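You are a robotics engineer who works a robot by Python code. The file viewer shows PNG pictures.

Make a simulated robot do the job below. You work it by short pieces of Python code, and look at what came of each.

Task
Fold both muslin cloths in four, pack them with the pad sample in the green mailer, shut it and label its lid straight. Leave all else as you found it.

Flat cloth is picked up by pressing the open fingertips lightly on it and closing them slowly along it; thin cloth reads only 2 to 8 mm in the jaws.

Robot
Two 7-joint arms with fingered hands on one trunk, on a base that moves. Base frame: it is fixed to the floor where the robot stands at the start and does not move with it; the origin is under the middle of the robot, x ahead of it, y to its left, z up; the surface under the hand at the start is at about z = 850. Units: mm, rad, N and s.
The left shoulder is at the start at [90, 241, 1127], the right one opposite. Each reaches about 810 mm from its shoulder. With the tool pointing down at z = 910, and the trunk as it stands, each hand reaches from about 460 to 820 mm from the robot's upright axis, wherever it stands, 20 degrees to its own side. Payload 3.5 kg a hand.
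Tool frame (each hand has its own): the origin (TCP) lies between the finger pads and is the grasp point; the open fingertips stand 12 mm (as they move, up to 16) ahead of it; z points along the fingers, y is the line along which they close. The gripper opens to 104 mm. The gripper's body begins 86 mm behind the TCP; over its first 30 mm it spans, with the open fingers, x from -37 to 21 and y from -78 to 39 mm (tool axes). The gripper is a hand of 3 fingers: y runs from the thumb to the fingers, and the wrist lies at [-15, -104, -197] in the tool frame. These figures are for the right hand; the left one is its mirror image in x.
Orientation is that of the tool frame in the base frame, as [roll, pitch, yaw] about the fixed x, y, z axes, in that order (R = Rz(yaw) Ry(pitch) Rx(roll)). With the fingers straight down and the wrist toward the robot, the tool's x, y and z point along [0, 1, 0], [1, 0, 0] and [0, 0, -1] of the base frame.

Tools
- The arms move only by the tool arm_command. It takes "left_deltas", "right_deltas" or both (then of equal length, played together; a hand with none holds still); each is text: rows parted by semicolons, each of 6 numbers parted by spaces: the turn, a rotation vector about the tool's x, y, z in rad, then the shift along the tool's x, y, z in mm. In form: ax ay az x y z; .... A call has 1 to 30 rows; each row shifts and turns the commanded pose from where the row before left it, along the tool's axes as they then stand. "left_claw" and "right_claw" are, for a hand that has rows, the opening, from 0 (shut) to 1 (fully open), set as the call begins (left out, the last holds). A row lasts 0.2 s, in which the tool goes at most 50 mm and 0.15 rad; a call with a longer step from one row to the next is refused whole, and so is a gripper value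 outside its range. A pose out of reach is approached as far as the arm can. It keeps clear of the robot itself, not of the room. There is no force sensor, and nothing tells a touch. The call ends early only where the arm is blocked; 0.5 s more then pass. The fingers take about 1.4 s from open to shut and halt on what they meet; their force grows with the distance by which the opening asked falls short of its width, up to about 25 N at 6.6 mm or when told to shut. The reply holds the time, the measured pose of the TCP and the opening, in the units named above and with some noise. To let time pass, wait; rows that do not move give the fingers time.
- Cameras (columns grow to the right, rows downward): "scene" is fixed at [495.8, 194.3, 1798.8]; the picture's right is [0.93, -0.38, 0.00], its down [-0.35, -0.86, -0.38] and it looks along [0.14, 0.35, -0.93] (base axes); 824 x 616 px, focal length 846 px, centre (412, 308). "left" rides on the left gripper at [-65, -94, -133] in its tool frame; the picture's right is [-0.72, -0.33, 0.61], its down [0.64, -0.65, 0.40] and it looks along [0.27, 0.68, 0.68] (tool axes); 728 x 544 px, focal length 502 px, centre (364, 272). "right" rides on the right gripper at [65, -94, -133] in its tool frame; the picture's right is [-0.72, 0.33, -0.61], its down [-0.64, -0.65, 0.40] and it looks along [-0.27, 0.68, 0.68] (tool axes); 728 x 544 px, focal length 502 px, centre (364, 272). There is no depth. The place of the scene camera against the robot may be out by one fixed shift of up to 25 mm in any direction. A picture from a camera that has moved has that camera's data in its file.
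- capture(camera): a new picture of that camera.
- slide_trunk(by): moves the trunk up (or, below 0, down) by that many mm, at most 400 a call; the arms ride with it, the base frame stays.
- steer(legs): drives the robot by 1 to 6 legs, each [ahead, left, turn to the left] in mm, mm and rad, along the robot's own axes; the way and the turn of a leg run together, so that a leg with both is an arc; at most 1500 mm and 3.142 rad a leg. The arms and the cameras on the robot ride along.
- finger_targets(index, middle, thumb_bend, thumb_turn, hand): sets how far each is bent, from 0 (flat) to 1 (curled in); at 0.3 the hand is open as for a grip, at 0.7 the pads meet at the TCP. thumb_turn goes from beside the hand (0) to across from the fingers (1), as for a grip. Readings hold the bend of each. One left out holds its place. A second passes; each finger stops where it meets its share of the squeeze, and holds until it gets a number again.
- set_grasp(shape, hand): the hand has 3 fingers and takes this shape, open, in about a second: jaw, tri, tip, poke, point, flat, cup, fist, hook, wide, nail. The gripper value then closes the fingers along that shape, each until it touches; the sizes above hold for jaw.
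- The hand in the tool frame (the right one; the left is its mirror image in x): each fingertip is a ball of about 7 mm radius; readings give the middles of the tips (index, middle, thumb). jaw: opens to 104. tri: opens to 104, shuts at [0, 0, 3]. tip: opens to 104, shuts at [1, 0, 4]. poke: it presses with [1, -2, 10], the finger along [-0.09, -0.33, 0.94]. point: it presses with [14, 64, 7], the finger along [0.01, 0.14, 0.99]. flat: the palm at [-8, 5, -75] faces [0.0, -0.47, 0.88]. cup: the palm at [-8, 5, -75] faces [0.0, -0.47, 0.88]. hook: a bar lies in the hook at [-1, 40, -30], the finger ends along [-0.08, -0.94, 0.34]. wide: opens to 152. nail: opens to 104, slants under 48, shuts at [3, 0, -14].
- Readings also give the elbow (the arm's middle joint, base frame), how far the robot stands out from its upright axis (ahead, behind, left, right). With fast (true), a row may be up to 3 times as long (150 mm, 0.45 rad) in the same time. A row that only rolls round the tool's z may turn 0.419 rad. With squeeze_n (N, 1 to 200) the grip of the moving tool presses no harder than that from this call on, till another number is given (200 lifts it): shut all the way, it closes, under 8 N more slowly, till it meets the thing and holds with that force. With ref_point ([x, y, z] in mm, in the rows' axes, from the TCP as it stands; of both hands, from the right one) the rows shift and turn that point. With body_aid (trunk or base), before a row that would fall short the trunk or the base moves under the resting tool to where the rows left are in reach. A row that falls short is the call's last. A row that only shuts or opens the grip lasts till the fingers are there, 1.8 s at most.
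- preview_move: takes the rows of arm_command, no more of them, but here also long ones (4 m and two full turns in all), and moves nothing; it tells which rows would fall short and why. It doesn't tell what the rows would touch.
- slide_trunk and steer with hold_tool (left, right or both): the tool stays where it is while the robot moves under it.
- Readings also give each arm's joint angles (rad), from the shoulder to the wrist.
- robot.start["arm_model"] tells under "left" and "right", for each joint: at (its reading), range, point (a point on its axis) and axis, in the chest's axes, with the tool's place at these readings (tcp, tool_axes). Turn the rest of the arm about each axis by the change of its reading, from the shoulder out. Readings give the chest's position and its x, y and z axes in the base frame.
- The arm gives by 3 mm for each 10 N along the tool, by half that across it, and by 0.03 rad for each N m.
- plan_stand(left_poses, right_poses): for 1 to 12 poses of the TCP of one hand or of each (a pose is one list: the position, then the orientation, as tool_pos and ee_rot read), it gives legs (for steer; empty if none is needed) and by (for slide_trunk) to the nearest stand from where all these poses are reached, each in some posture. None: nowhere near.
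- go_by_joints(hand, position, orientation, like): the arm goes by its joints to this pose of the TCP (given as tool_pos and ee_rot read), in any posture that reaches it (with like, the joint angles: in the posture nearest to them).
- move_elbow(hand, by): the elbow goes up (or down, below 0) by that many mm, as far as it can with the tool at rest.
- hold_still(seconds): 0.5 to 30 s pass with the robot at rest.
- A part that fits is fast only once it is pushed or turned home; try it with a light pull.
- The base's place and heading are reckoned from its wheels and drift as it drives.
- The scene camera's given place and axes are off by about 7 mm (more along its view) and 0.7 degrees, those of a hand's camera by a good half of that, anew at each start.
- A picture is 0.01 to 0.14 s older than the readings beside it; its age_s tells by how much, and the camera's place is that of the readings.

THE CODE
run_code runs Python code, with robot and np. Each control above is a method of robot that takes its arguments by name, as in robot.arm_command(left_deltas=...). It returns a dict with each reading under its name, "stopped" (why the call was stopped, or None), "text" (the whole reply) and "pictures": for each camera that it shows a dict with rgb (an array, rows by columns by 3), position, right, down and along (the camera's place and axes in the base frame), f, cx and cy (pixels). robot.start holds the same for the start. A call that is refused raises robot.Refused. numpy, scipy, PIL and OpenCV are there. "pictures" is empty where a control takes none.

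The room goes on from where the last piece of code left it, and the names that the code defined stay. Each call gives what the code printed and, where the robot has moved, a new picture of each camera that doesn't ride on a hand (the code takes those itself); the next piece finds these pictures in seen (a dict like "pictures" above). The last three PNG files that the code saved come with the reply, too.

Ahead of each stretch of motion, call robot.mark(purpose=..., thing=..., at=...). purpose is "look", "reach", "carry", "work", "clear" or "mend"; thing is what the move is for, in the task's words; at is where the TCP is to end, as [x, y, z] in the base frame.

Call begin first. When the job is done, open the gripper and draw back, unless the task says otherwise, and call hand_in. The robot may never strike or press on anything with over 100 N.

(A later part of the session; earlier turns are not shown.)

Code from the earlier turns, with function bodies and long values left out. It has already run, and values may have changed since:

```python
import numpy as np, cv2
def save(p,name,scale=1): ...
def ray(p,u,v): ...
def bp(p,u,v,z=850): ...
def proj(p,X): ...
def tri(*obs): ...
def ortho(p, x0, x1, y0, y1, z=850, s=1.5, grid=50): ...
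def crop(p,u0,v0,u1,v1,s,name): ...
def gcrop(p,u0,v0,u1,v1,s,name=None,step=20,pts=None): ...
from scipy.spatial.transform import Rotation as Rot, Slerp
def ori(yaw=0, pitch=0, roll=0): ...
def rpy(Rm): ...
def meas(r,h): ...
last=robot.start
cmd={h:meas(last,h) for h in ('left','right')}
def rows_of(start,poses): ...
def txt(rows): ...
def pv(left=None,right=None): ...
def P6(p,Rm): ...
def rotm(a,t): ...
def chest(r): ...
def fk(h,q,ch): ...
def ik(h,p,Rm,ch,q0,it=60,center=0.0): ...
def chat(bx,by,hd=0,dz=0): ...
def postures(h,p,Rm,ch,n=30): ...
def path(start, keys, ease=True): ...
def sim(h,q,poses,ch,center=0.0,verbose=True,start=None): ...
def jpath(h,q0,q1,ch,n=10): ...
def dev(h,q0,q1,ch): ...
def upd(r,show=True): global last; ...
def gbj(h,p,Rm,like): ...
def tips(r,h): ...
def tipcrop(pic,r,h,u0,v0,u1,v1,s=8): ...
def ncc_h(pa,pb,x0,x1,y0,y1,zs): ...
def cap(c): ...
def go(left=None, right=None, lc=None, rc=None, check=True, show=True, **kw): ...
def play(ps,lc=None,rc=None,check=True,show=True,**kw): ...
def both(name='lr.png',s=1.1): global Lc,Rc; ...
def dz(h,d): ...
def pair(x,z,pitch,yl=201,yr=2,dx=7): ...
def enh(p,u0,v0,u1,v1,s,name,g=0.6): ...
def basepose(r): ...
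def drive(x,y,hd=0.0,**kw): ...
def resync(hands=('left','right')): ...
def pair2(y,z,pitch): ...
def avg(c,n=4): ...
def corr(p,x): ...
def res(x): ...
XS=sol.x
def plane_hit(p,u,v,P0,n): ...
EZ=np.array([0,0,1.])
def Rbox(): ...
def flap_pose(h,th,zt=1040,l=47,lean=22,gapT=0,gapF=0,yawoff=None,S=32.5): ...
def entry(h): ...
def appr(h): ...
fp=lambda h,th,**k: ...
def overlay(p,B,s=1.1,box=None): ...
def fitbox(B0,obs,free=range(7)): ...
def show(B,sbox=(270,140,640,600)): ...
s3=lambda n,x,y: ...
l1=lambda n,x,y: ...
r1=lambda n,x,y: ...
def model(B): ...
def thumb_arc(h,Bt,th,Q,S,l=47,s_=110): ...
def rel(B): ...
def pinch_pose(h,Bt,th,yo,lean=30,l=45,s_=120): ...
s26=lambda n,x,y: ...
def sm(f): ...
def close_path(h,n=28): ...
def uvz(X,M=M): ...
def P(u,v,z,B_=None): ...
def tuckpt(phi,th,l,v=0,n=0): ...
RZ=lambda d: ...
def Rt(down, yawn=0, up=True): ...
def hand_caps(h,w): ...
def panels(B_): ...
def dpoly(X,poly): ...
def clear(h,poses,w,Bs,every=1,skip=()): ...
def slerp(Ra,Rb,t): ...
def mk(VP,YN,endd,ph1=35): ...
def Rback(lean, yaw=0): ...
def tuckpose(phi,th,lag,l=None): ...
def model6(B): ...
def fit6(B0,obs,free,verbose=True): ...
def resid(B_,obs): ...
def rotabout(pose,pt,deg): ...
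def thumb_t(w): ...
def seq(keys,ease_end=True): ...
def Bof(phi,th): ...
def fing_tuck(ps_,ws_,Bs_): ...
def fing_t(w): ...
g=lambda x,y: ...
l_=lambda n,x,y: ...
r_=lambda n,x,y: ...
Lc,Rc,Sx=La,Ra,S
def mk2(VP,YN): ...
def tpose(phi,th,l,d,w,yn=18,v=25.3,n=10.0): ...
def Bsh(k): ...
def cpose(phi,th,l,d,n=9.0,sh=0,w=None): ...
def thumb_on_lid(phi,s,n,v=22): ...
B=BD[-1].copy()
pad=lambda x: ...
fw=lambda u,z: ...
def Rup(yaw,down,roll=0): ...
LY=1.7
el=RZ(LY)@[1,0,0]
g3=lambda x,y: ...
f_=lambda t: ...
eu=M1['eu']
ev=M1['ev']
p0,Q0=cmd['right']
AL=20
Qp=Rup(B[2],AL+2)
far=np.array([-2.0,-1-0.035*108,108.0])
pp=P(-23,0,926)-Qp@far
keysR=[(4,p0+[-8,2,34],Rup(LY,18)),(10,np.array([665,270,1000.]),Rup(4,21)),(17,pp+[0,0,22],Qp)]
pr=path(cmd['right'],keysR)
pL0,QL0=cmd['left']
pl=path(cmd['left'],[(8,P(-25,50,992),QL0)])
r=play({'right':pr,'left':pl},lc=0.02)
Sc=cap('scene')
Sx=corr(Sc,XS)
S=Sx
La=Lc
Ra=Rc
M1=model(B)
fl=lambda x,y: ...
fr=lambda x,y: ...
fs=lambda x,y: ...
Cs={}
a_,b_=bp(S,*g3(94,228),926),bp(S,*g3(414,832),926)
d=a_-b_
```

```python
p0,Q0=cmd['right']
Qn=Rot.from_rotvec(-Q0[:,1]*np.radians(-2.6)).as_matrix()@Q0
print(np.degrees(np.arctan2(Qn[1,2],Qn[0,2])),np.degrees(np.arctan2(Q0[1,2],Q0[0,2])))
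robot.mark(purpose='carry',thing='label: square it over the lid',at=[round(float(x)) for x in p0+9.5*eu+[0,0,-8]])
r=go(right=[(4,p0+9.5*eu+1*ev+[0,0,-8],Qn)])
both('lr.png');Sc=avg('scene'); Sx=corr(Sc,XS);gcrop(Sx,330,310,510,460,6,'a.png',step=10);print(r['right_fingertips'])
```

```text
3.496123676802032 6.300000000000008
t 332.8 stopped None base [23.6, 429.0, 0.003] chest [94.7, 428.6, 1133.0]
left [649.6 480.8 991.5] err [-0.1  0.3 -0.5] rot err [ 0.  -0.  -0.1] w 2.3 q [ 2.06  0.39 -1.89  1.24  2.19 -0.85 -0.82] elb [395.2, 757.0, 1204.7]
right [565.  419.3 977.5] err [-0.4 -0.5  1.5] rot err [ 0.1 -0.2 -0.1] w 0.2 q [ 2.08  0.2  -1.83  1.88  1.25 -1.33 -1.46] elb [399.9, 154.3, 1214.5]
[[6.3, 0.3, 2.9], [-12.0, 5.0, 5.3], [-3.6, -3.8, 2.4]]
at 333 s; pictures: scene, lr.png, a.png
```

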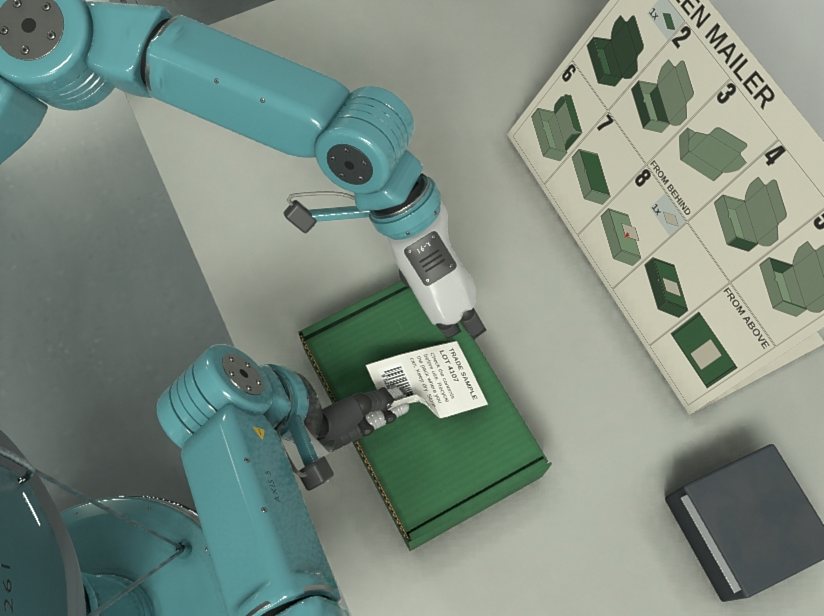

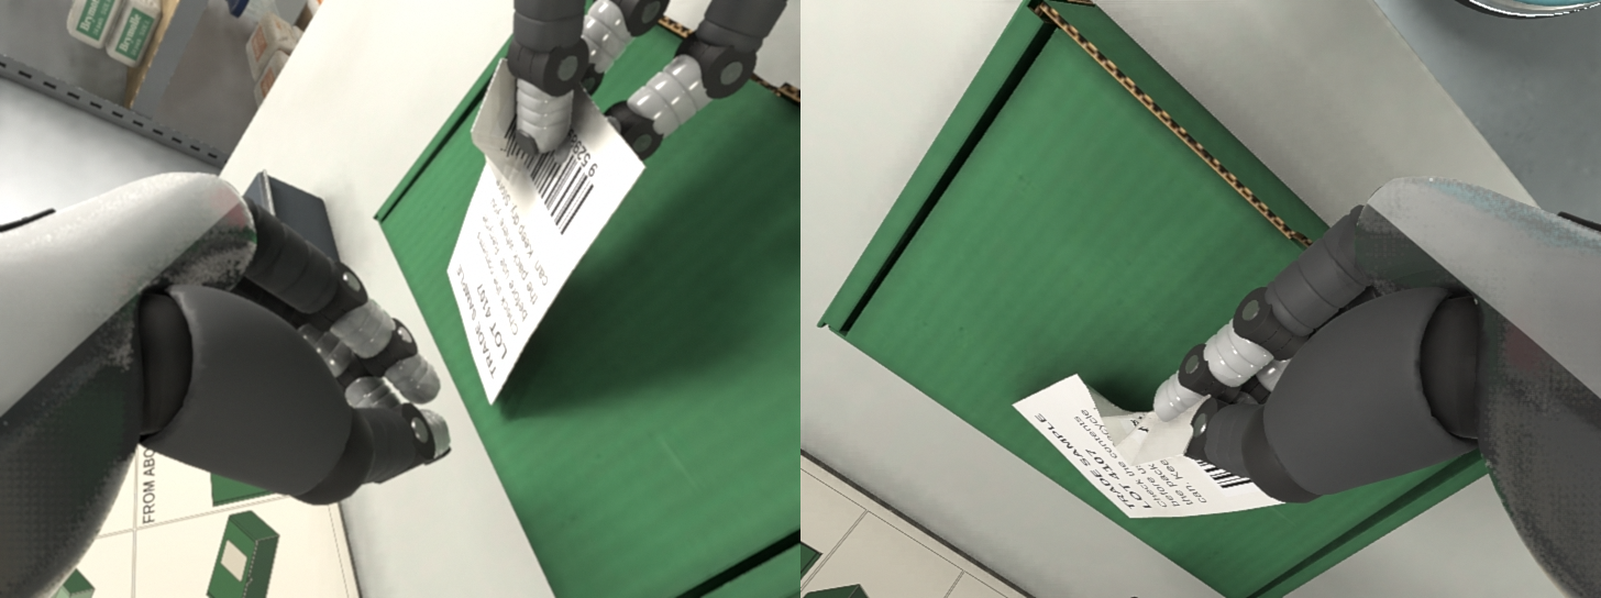

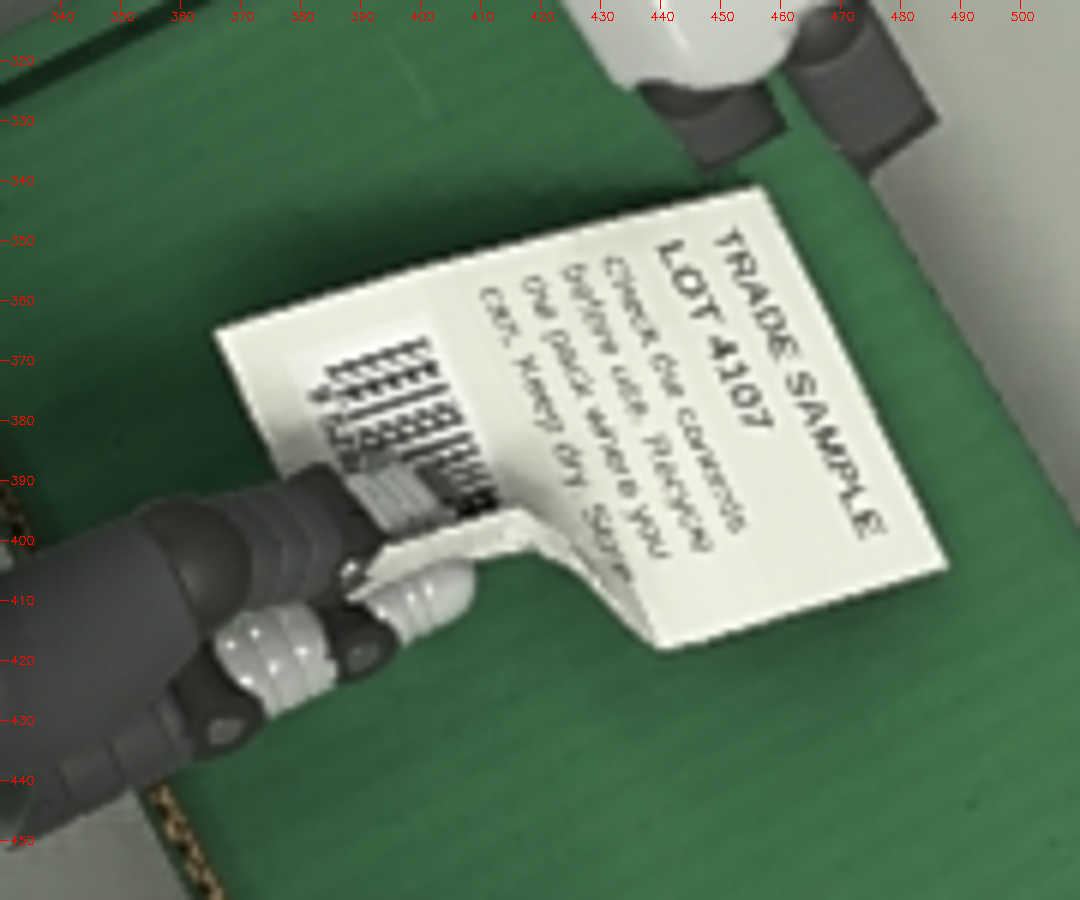

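```python
S=Sx;La=Lc;Ra=Rc
g6=lambda x,y:(330+x/6,310+y/6);fs=lambda x,y:(S,*g6(x,y))
for k,o in {'BL':[fl(492,404),fs(763,186)],'BR':[fl(447,271),fs(949,568)],'FL':[fl(645,164),fs(214,330)],'BLr':[fr(1131,518),fs(763,186)],'BRr':[fr(1013,404),fs(949,568)],'kink':[fr(1078,374),fs(665,651)]}.items():
    X,e=tri(*o);Cs[k]=X;print(k,uvz(X,M1),e)
d=Cs['BL']-Cs['BR'];print('far edge heading',np.degrees(np.arctan2(d[1],d[0]))-90-B[2],np.linalg.norm(d))
d=Cs['BL']-Cs['FL'];print('left edge heading',np.degrees(np.arctan2(d[1],d[0]))-B[2],np.linalg.norm(d))
```

```text
BL [-17.6  32.6 932.5] [0.1 0.1]
BR [-24.5 -43.7 926.5] [1.3 1.3]
FL [-121.2   40.3  980.1] [1.2 1.2]
BLr [-18.2  34.  932.6] [1.5 1.5]
BRr [-21.2 -40.2 918.5] [1.5 1.5]
kink [-77.4 -34.1 946. ] [2.5 2.5]
far edge heading -5.178163363545425 76.84926805116626
left edge heading -4.258529230051844 114.25362138680767
at 333 s; pictures: none, as the robot has not moved
```

```python
p0,Q0=cmd['right']
Qn=Rot.from_rotvec(-Q0[:,1]*np.radians(4.9)).as_matrix()@Q0
robot.mark(purpose='mend',thing='label: square it again over the lid',at=[round(float(x)) for x in p0-2*eu-3*ev+[0,0,1]])
r=go(right=[(4,p0-2*eu-3*ev+[0,0,1],Qn)],left=[(4,P(-28,48,985),cmd['left'][1])],rc=0,lc=.33,squeeze_n=6)
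both('lr.png');Sc=avg('scene'); Sx=corr(Sc,XS);gcrop(Sx,330,310,510,460,6,'a.png',step=10);print(r['right_fingertips'],r['right_bend'])
```

```text
t 334.1 stopped None base [23.6, 429.0, 0.003] chest [94.7, 428.7, 1133.0]
left [646.4 477.2 984.2] err [-0.5 -0.9 -0.8] rot err [ 0.  -0.  -0.1] w 33.2 q [ 2.05  0.39 -1.89  1.26  2.18 -0.84 -0.81] elb [392.9, 757.8, 1202.2]
right [564.2 415.8 980.1] err [ 0.5 -0.8  3.1] rot err [-0.1  0.2 -0.2] w 0.2 q [ 2.08  0.26 -1.83  1.93  1.24 -1.28 -1.52] elb [401.2, 135.9, 1211.1]
[[6.0, -1.9, 2.3], [-10.6, 2.9, 3.9], [-2.2, -7.3, 3.2]] [0.71, 0.71, 0.7, 1.0]
at 334 s; pictures: scene, lr.png, a.png
```

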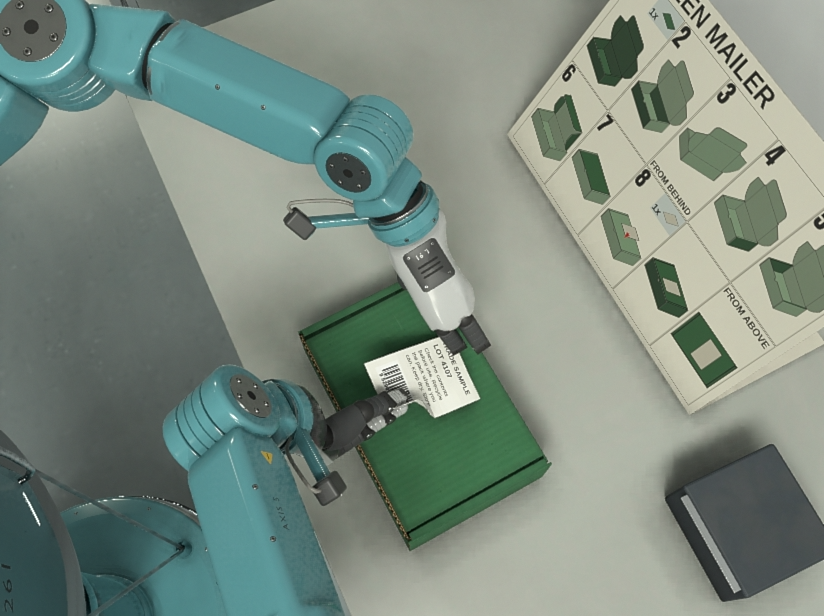

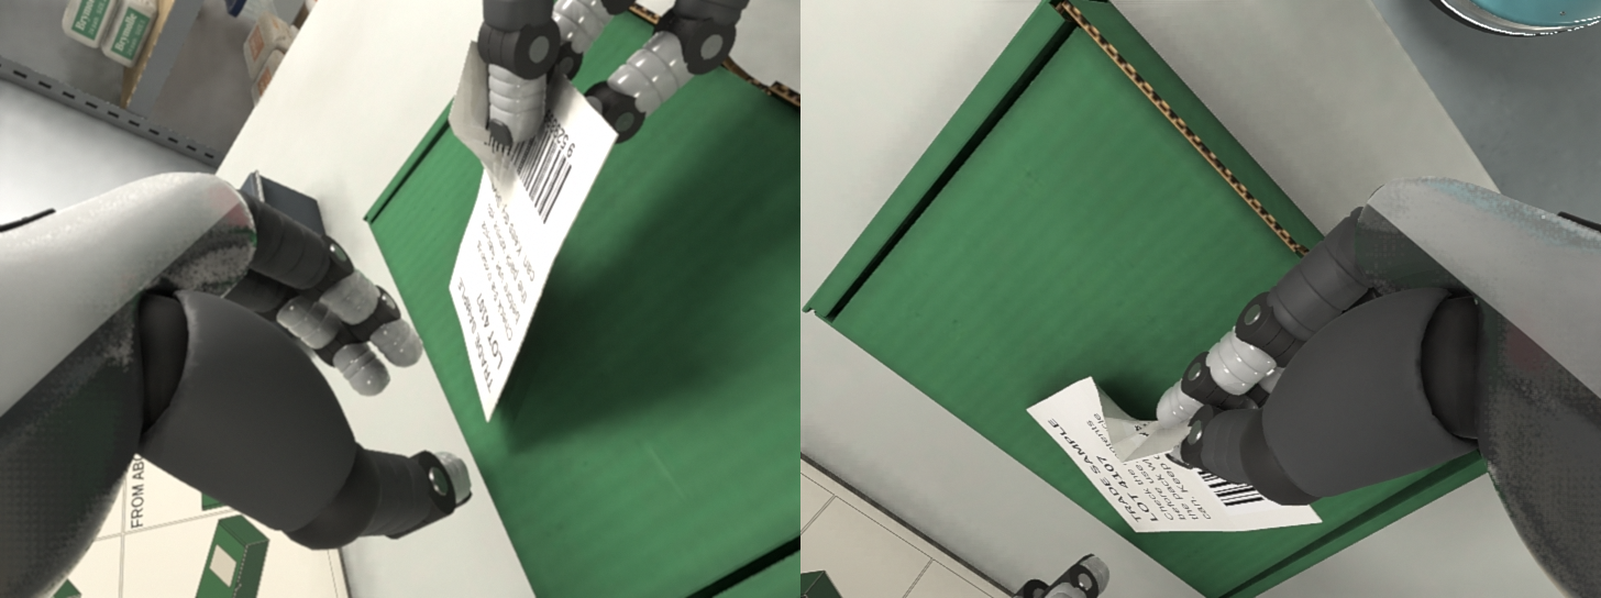

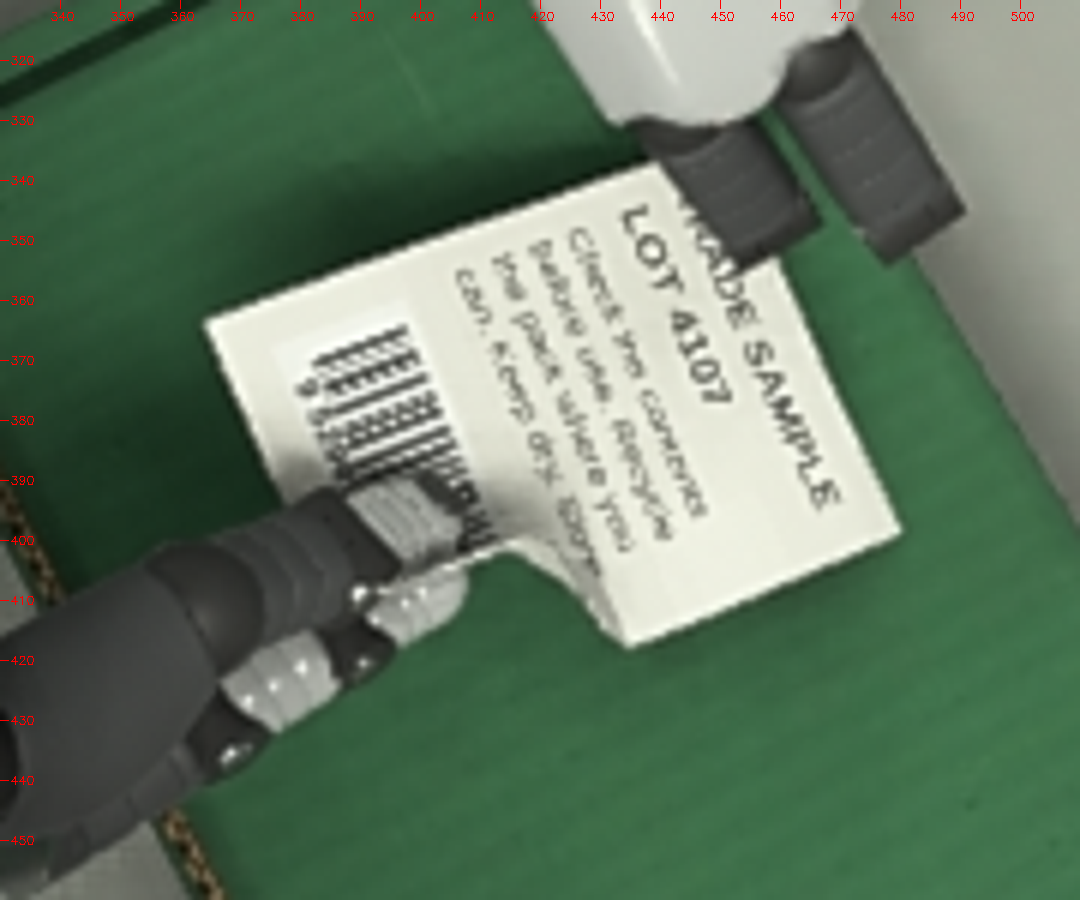

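```python
S=Sx;La=Lc;Ra=Rc
for k,o in {'BL':[fl(488,422),fr(1136,531)],'BR':[fl(449,288),fs(903,532)],'BRlr':[fl(449,288),fr(1026,409)],'FL':[fl(619,133),fs(204,321)],'FLlr':[fl(619,133),fr(1322,521)],'kink':[fr(1091,377),fs(629,650)],'hRlr':[fl(371,225),fr(829,319)]}.items():
    X,e=tri(*o);Cs[k]=X;print(k,uvz(X,M1),e)
d=Cs['BL']-Cs['BRlr'];print('far edge heading',np.degrees(np.arctan2(d[1],d[0]))-90-B[2],np.linalg.norm(d))
d=Cs['BL']-Cs['FLlr'];print('left edge heading',np.degrees(np.arctan2(d[1],d[0]))-B[2],np.linalg.norm(d))
for zl in (930,936):
    a_,b_=bp(S,*g6(775,258),zl),bp(S,*g6(903,532),930);d=a_-b_;print('scene far edge',np.degrees(np.arctan2(d[1],d[0]))-90-B[2])
```

```text
BL [-23.6  45.5 940.8] [0.8 0.8]
BR [-25.9 -33.  922.9] [0.3 0.3]
BRlr [-28.4 -28.9 926.3] [1. 1.]
FL [-123.6   39.5  989.6] [0.7 0.7]
FLlr [-124.2   43.8  993.5] [1.6 1.6]
kink [-84.4 -31.6 953.4] [3.5 3.5]
hRlr [  -1.7 -113.2  924.4] [0.9 0.9]
far edge heading -3.7603195496593314 75.87160206559503
left edge heading 0.9449851662775339 113.65997536512138
scene far edge -5.854423791313255
scene far edge -4.5964154650322255
at 334 s; pictures: none, as the robot has not moved
```

```python
p0,Q0=cmd['right']
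e1=0.886*eu+0.015*ev-0.464*EZ
Qn=Rot.from_rotvec(ev*np.radians(3)).as_matrix()@Rot.from_rotvec(e1*np.radians(-6)).as_matrix()@Q0
print(Qn[:,2],uvz(p0,M1))
pn=P(-123,uvz(p0,M1)[1]-1.5,955)
keysR=[(2,p0+[0,0,-6]+1.0*eu,slerp(Q0,Qn,.5)),(6,pn,Qn)]
clear('right',path(cmd['right'],keysR),0,B)
robot.mark(purpose='carry',thing='label: lay its far half on the lid',at=[round(float(x)) for x in pn])
r=go(right=keysR)
both('lr.png');Sc=avg('scene'); Sx=corr(Sc,XS);gcrop(Sx,330,310,510,460,6,'a.png',step=10);print(r['right_fingertips'],r['right_bend'])
```

```text
[ 0.89  0.15 -0.42] [-117.4   -4.   977. ]
0 [-116.9   -4.   974.6] [(22, 'front', 'idx'), (26, 'lid', 'idx'), (26, 'tuck', 'idx')]
1 [-116.4   -4.   971. ] [(18, 'front', 'mid'), (23, 'lid', 'mid'), (23, 'tuck', 'mid')]
2 [-117.4   -4.2  966.8] [(15, 'front', 'mid'), (19, 'lid', 'mid'), (19, 'tuck', 'mid')]
3 [-119.5   -4.7  961.7] [(10, 'front', 'mid'), (15, 'lid', 'mid'), (15, 'tuck', 'mid')]
4 [-121.8   -5.2  957.3] [(6, 'front', 'mid'), (11, 'lid', 'mid'), (11, 'tuck', 'mid')]
5 [-123.    -5.5  955. ] [(4, 'front', 'mid'), (9, 'lid', 'mid'), (9, 'tuck', 'mid')]
t 335.5 stopped None base [23.6, 429.0, 0.003] chest [94.7, 428.6, 1133.0]
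left [646.4 477.2 984.2] err [-0.5 -0.9 -0.8] rot err [ 0.  -0.  -0.1] w 33.2 q [ 2.05  0.39 -1.89  1.26  2.18 -0.84 -0.81] elb [392.9, 757.8, 1202.2]
right [558.9 414.3 957.1] err [ 0.6 -0.2  2.1] rot err [ 0.3 -0.2 -0.4] w 0.2 q [ 2.06  0.23 -1.86  1.91  1.26 -1.3  -1.6 ] elb [400.4, 146.5, 1209.0]
[[6.0, 0.1, 3.2], [-12.2, 3.5, 3.6], [-2.2, -7.3, 3.2]] [0.72, 0.71, 0.7, 1.0]
at 336 s; pictures: scene, lr.png, a.png
```

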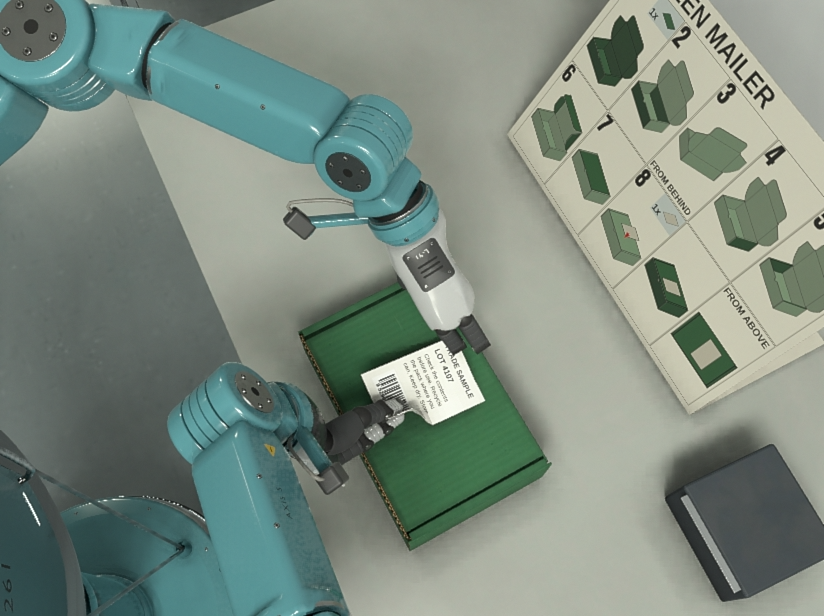

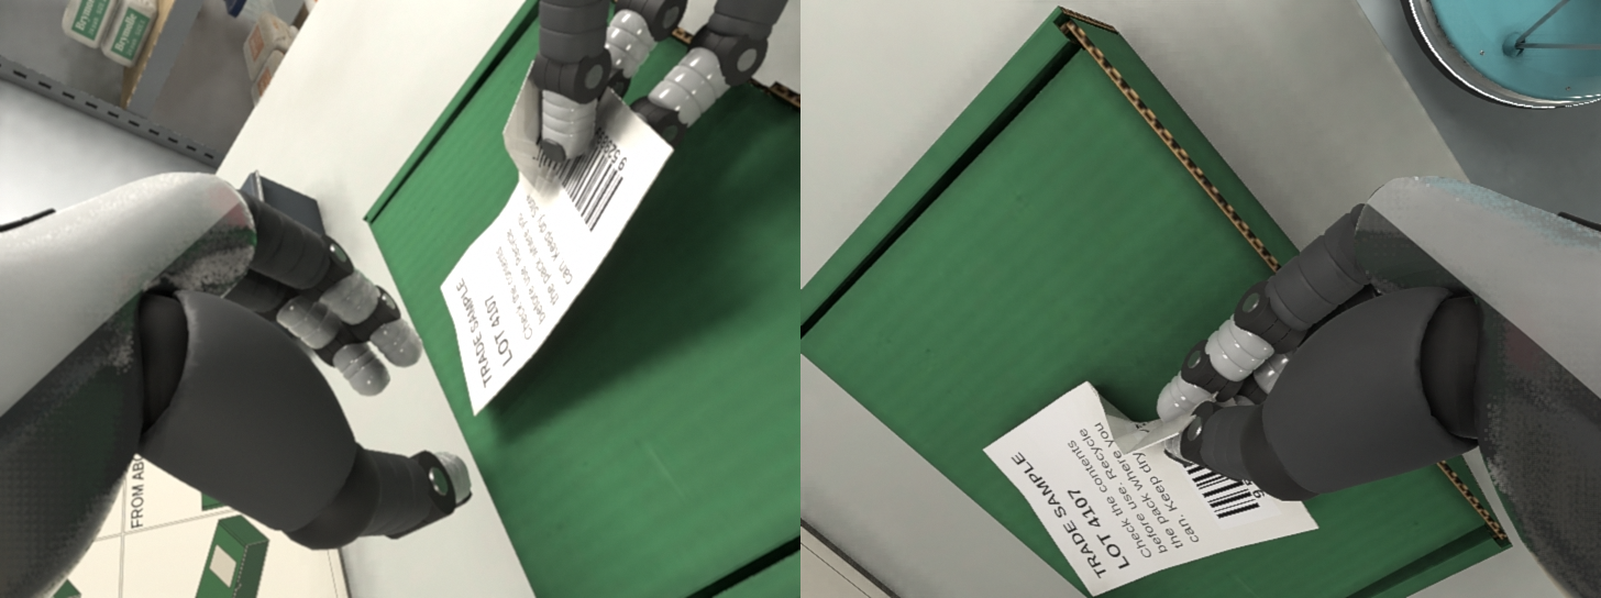

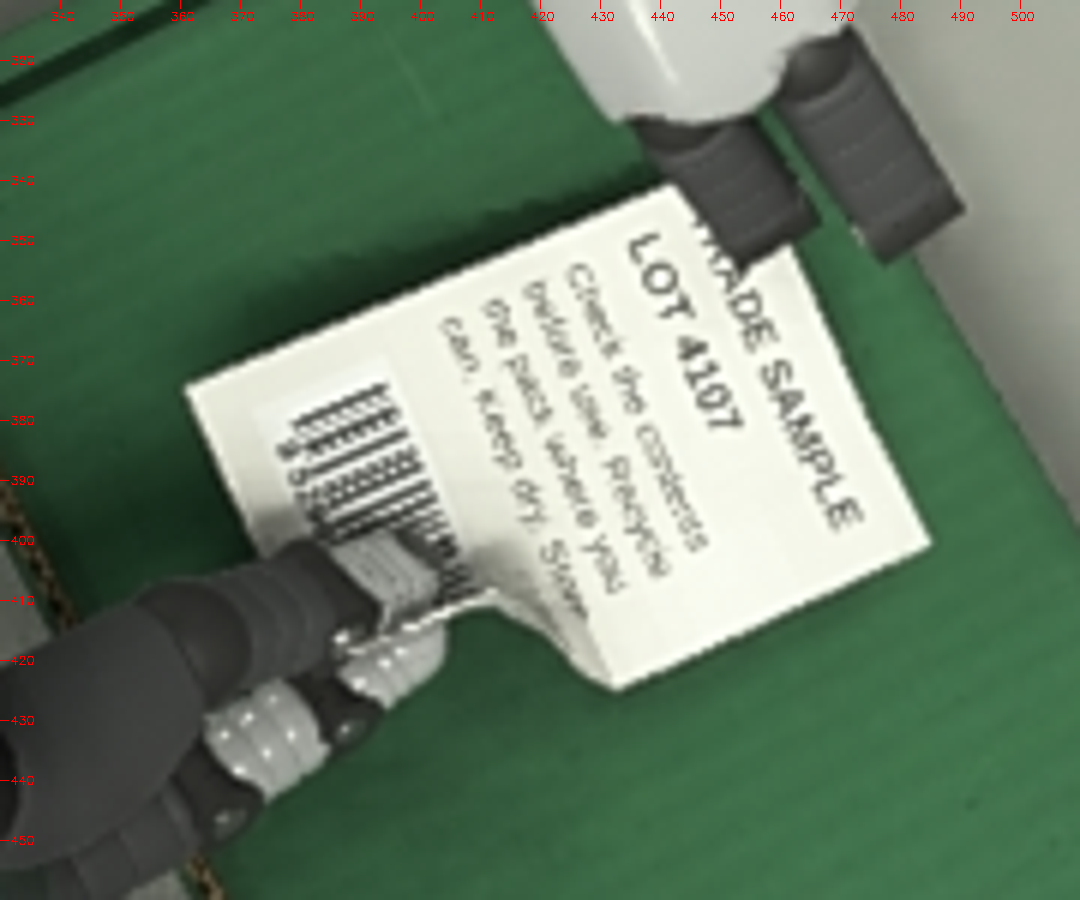

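```python
S=Sx;La=Lc;Ra=Rc
for k,o in {'BL':[fl(475,415),fr(1093,596)],'BR':[fl(441,287),fs(932,543)],'BRlr':[fl(441,287),fr(983,450)],'FL':[fl(673,150),fs(185,385)],'FLlr':[fl(673,150),fr(1319,529)],'kink':[fr(1087,381),fs(615,691)]}.items():
    X,e=tri(*o);Cs[k]=X;print(k,uvz(X,M1),e)
d=Cs['BL']-Cs['BRlr'];print('far edge heading',np.degrees(np.arctan2(d[1],d[0]))-90-B[2],np.linalg.norm(d))
d=Cs['BL']-Cs['FLlr'];print('left edge heading',np.degrees(np.arctan2(d[1],d[0]))-B[2],np.linalg.norm(d))
for zk in (924,930,936):
    a_,b_=bp(S,*g6(932,543),924),bp(S,*g6(615,691),zk);d=a_-b_;print('scene right edge',zk,np.degrees(np.arctan2(d[1],d[0]))-B[2],np.linalg.norm(d))
    a_,b_=bp(Ra,*fr(983,450)[1:],924),bp(Ra,*fr(1087,381)[1:],zk);d=a_-b_;print('right cam right edge',zk,np.degrees(np.arctan2(d[1],d[0]))-B[2],np.linalg.norm(d))
a_,b_=bp(Ra,*fr(803,333)[1:],924),bp(Ra,*fr(1072,48)[1:],924);d=a_-b_;print('right cam lid edge',np.degrees(np.arctan2(d[1],d[0]))-B[2])
```

```text
BL [-21.8  40.8 941.6] [2.1 2.1]
BR [-22.5 -37.3 923.2] [0.3 0.3]
BRlr [-26.  -32.5 926.1] [2. 2.]
FL [-129.1   37.9  967.8] [0.8 0.8]
FLlr [-130.8   41.3  970.9] [2.8 2.8]
kink [-85.4 -31.1 925.8] [3.2 3.2]
far edge heading -3.3363793425980814 75.11491196826364
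left edge heading -0.24422423383445224 112.87736708481464
scene right edge 924 -3.1847311781251344 62.2966953778603
right cam right edge 924 -4.365251400555156 57.37862526780953
scene right edge 930 -1.9894951801251333 63.42496168713835
right cam right edge 930 -2.8579784081413115 61.46798202012273
scene right edge 936 -0.8262755289955308 65.12619061601956
right cam right edge 936 -1.5276263963013461 66.10592685416326
right cam lid edge -0.4037633691087068
at 336 s; pictures: none, as the robot has not moved
```

```python
p0,Q0=cmd['right'];pv_=P(-45,0,955);Z=RZ(2.4)
pn=pv_+Z@(p0-pv_);Qn=Z@Q0
QL=Rback(10,3)
robot.mark(purpose='work',thing='label: square it and tack its far end with the left hand',at=[round(float(x)) for x in P(-40,2,936)])
r=go(right=[(4,pn,Qn)],left=[(6,P(-38,3,962),QL)])
both('lr.png');Sc=avg('scene'); Sx=corr(Sc,XS);gcrop(Sx,330,310,510,460,6,'a.png',step=10);print([uvz(t,M1) for t in tips(last,'left')])
```

```text
t 337.1 stopped None base [23.6, 429.0, 0.003] chest [94.0, 428.6, 1133.9]
left [640.4 431.8 962.1] err [-1.5 -0.5  0.1] rot err [-0.1 -0.1  0.1] w 33.2 q [ 2.02  0.27 -1.92  1.21  2.17 -0.78 -0.73] elb [405.7, 724.1, 1196.8]
right [558.4 409.5 956.3] err [-0.6 -1.8  1.3] rot err [-0.2 -0.  -0.2] w 0.2 q [ 2.06  0.26 -1.86  1.93  1.26 -1.28 -1.65] elb [401.2, 139.8, 1209.0]
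[array([-43.8, -22. , 957.4]), array([-27.2, -21.6, 960.4]), array([-40.3,  27.8, 958.8])]
at 337 s; pictures: scene, lr.png, a.png
```

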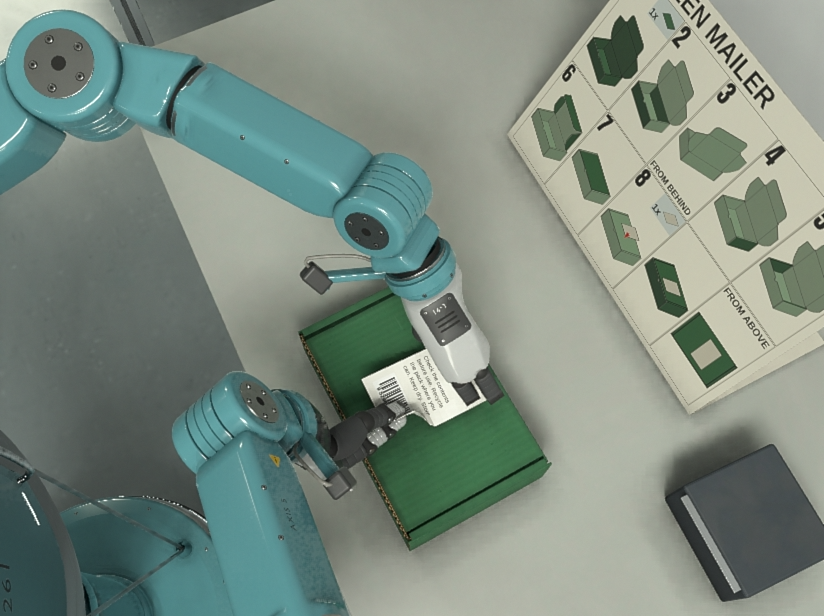

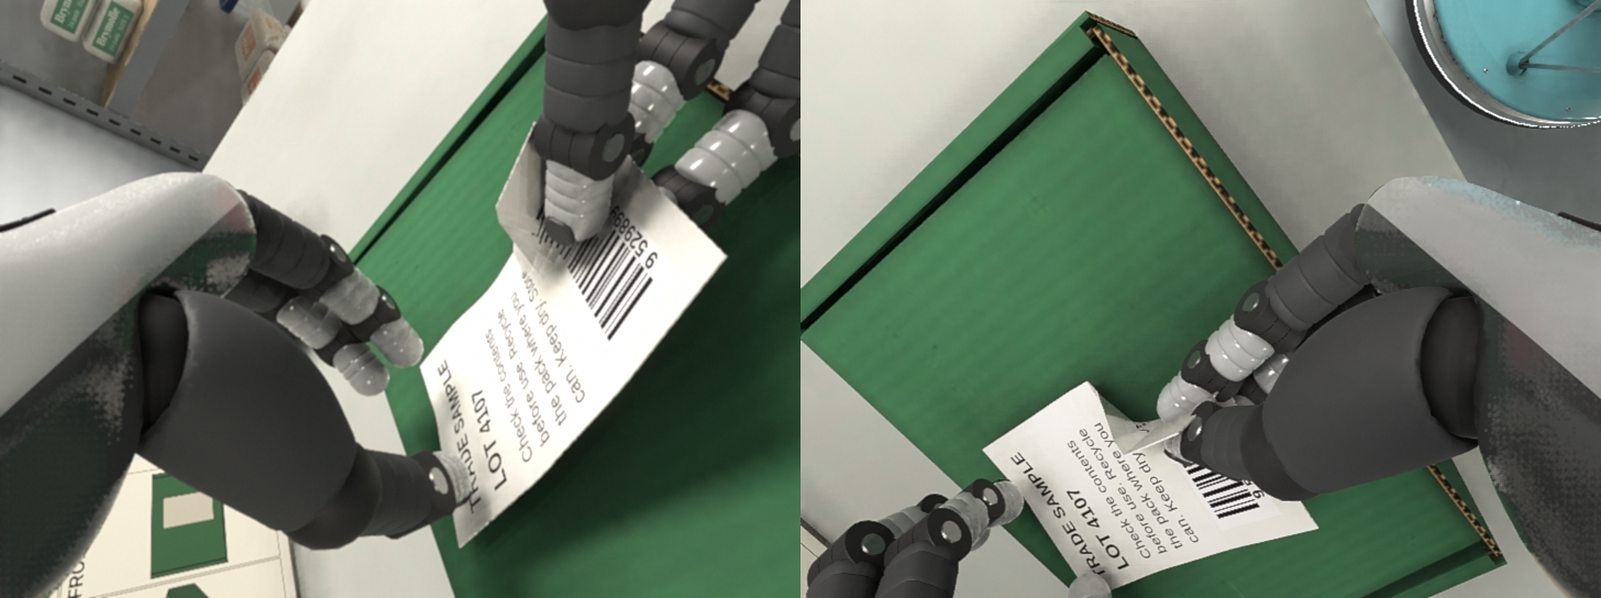

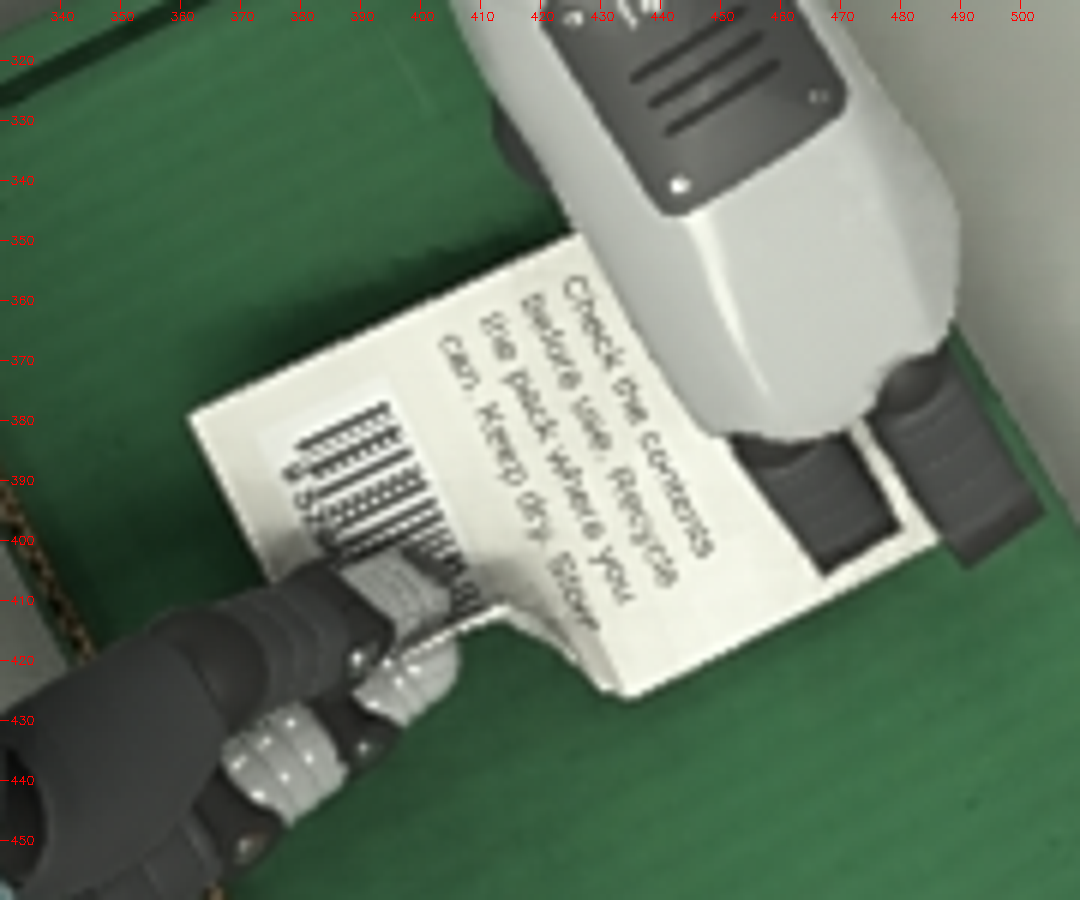

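```python
S=Sx;Ra=Rc
for zk in (925,929):
    a_,b_=bp(S,*g6(935,543),924),bp(S,*g6(631,700),zk);d=a_-b_;print('scene right edge',zk,np.degrees(np.arctan2(d[1],d[0]))-B[2])
r=go(left=[(5,P(-38,3,939),QL),(7,P(-38,3,934),QL),(8,P(-38,3,934),QL)])
both('lr.png');Sc=avg('scene'); Sx=corr(Sc,XS);gcrop(Sx,330,310,510,460,6,'a.png',step=10);print([uvz(t,M1) for t in tips(last,'left')],r['left_fingertips'])
```

```text
scene right edge 925 -0.7202404185597775
scene right edge 929 0.059888468882535406
t 338.9 stopped None base [23.6, 429.0, 0.003] chest [94.2, 427.9, 1133.6]
left [640.7 430.5 939.6] err [-1.2 -1.8  5.6] rot err [-0.3 -0.3  0.1] w 35.1 q [ 1.97  0.27 -1.92  1.21  2.14 -0.74 -0.73] elb [402.8, 724.9, 1183.6]
right [558.3 410.  956.1] err [-0.7 -1.3  1.1] rot err [-0.2  0.  -0.2] w 0.2 q [ 2.06  0.26 -1.87  1.92  1.26 -1.28 -1.65] elb [401.2, 139.8, 1209.0]
[array([-43.6, -23.4, 935. ]), array([-27.1, -23. , 938. ]), array([-40.2,  26.5, 936.2])] [[-6.3, 24.4, 3.7], [10.5, 24.9, 3.7], [0.0, -25.2, 3.3]]
at 339 s; pictures: scene, lr.png, a.png
```

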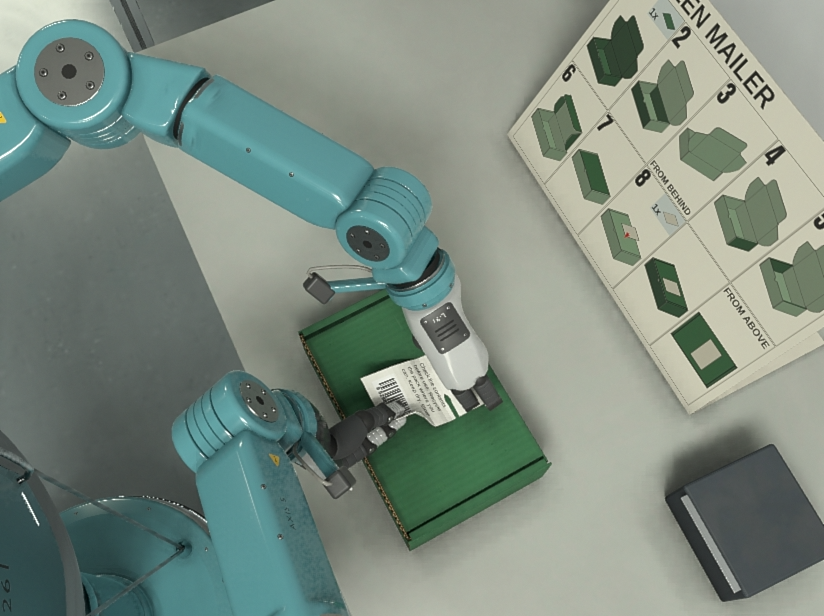

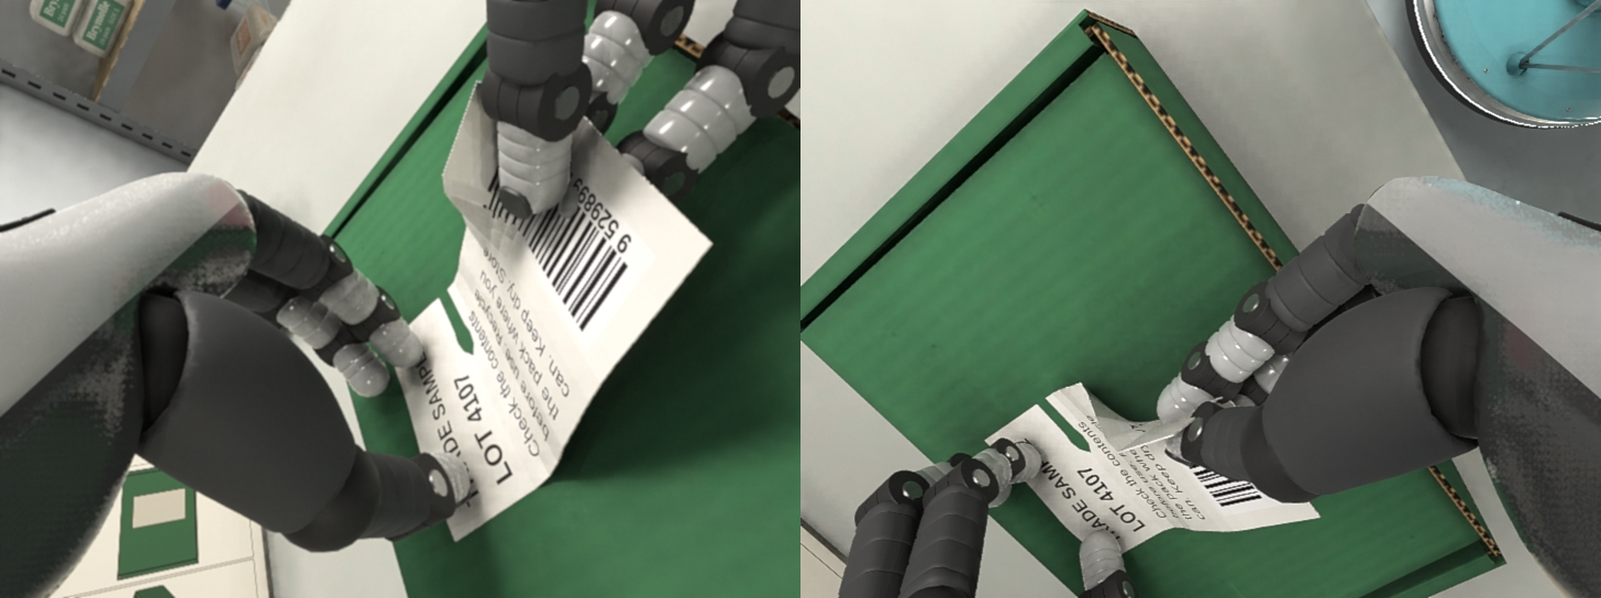

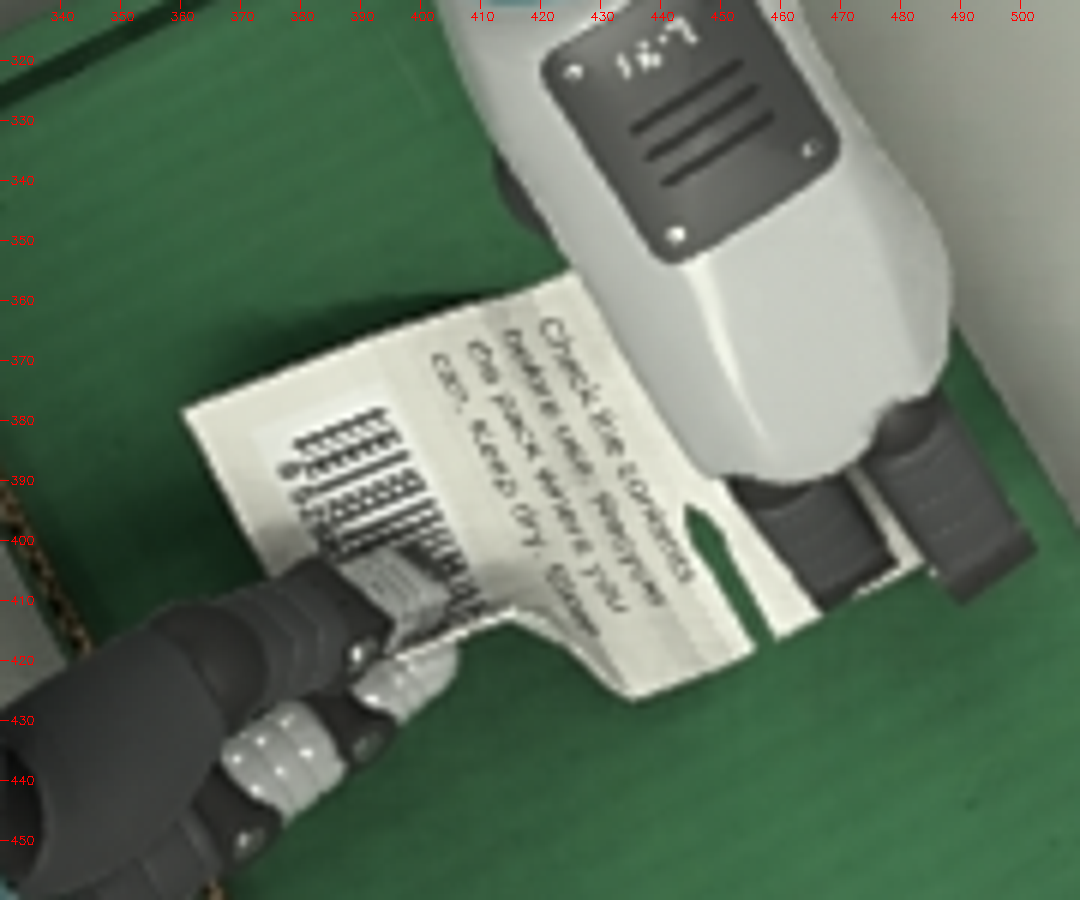

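```python
p0,Q0=cmd['right']
robot.mark(purpose='clear',thing='label: let go of its near end',at=[round(float(x)) for x in p0-48*Q0[:,2]+[0,0,6]])
r=go(right=[(2,p0+[0,0,3],Q0),(3,p0+[0,0,4]-2*Q0[:,2],Q0),(8,p0-48*Q0[:,2]+[0,0,6],Q0)],left=[(2,P(-38,3,936.5),QL)],rc=.16,squeeze_n=20)
both('lr.png');Sc=avg('scene'); Sx=corr(Sc,XS);gcrop(Sx,330,310,510,460,6,'a.png',step=10)
```

```text
t 341.0 stopped None base [23.6, 429.0, 0.003] chest [94.3, 427.8, 1133.6]
left [641.1 432.3 939.4] err [-0.8 -0.   2.9] rot err [-0.5 -0.2  0. ] w 35.5 q [ 1.97  0.28 -1.92  1.22  2.14 -0.74 -0.74] elb [406.1, 728.6, 1183.3]
right [516.5 402.4 982.3] err [0.  0.  0.9] rot err [-0.2  0.  -0.2] w 17.8 q [ 2.12  0.29 -1.81  2.09  1.31 -1.35 -1.55] elb [394.2, 129.6, 1228.6]
at 341 s; pictures: scene, lr.png, a.png
```

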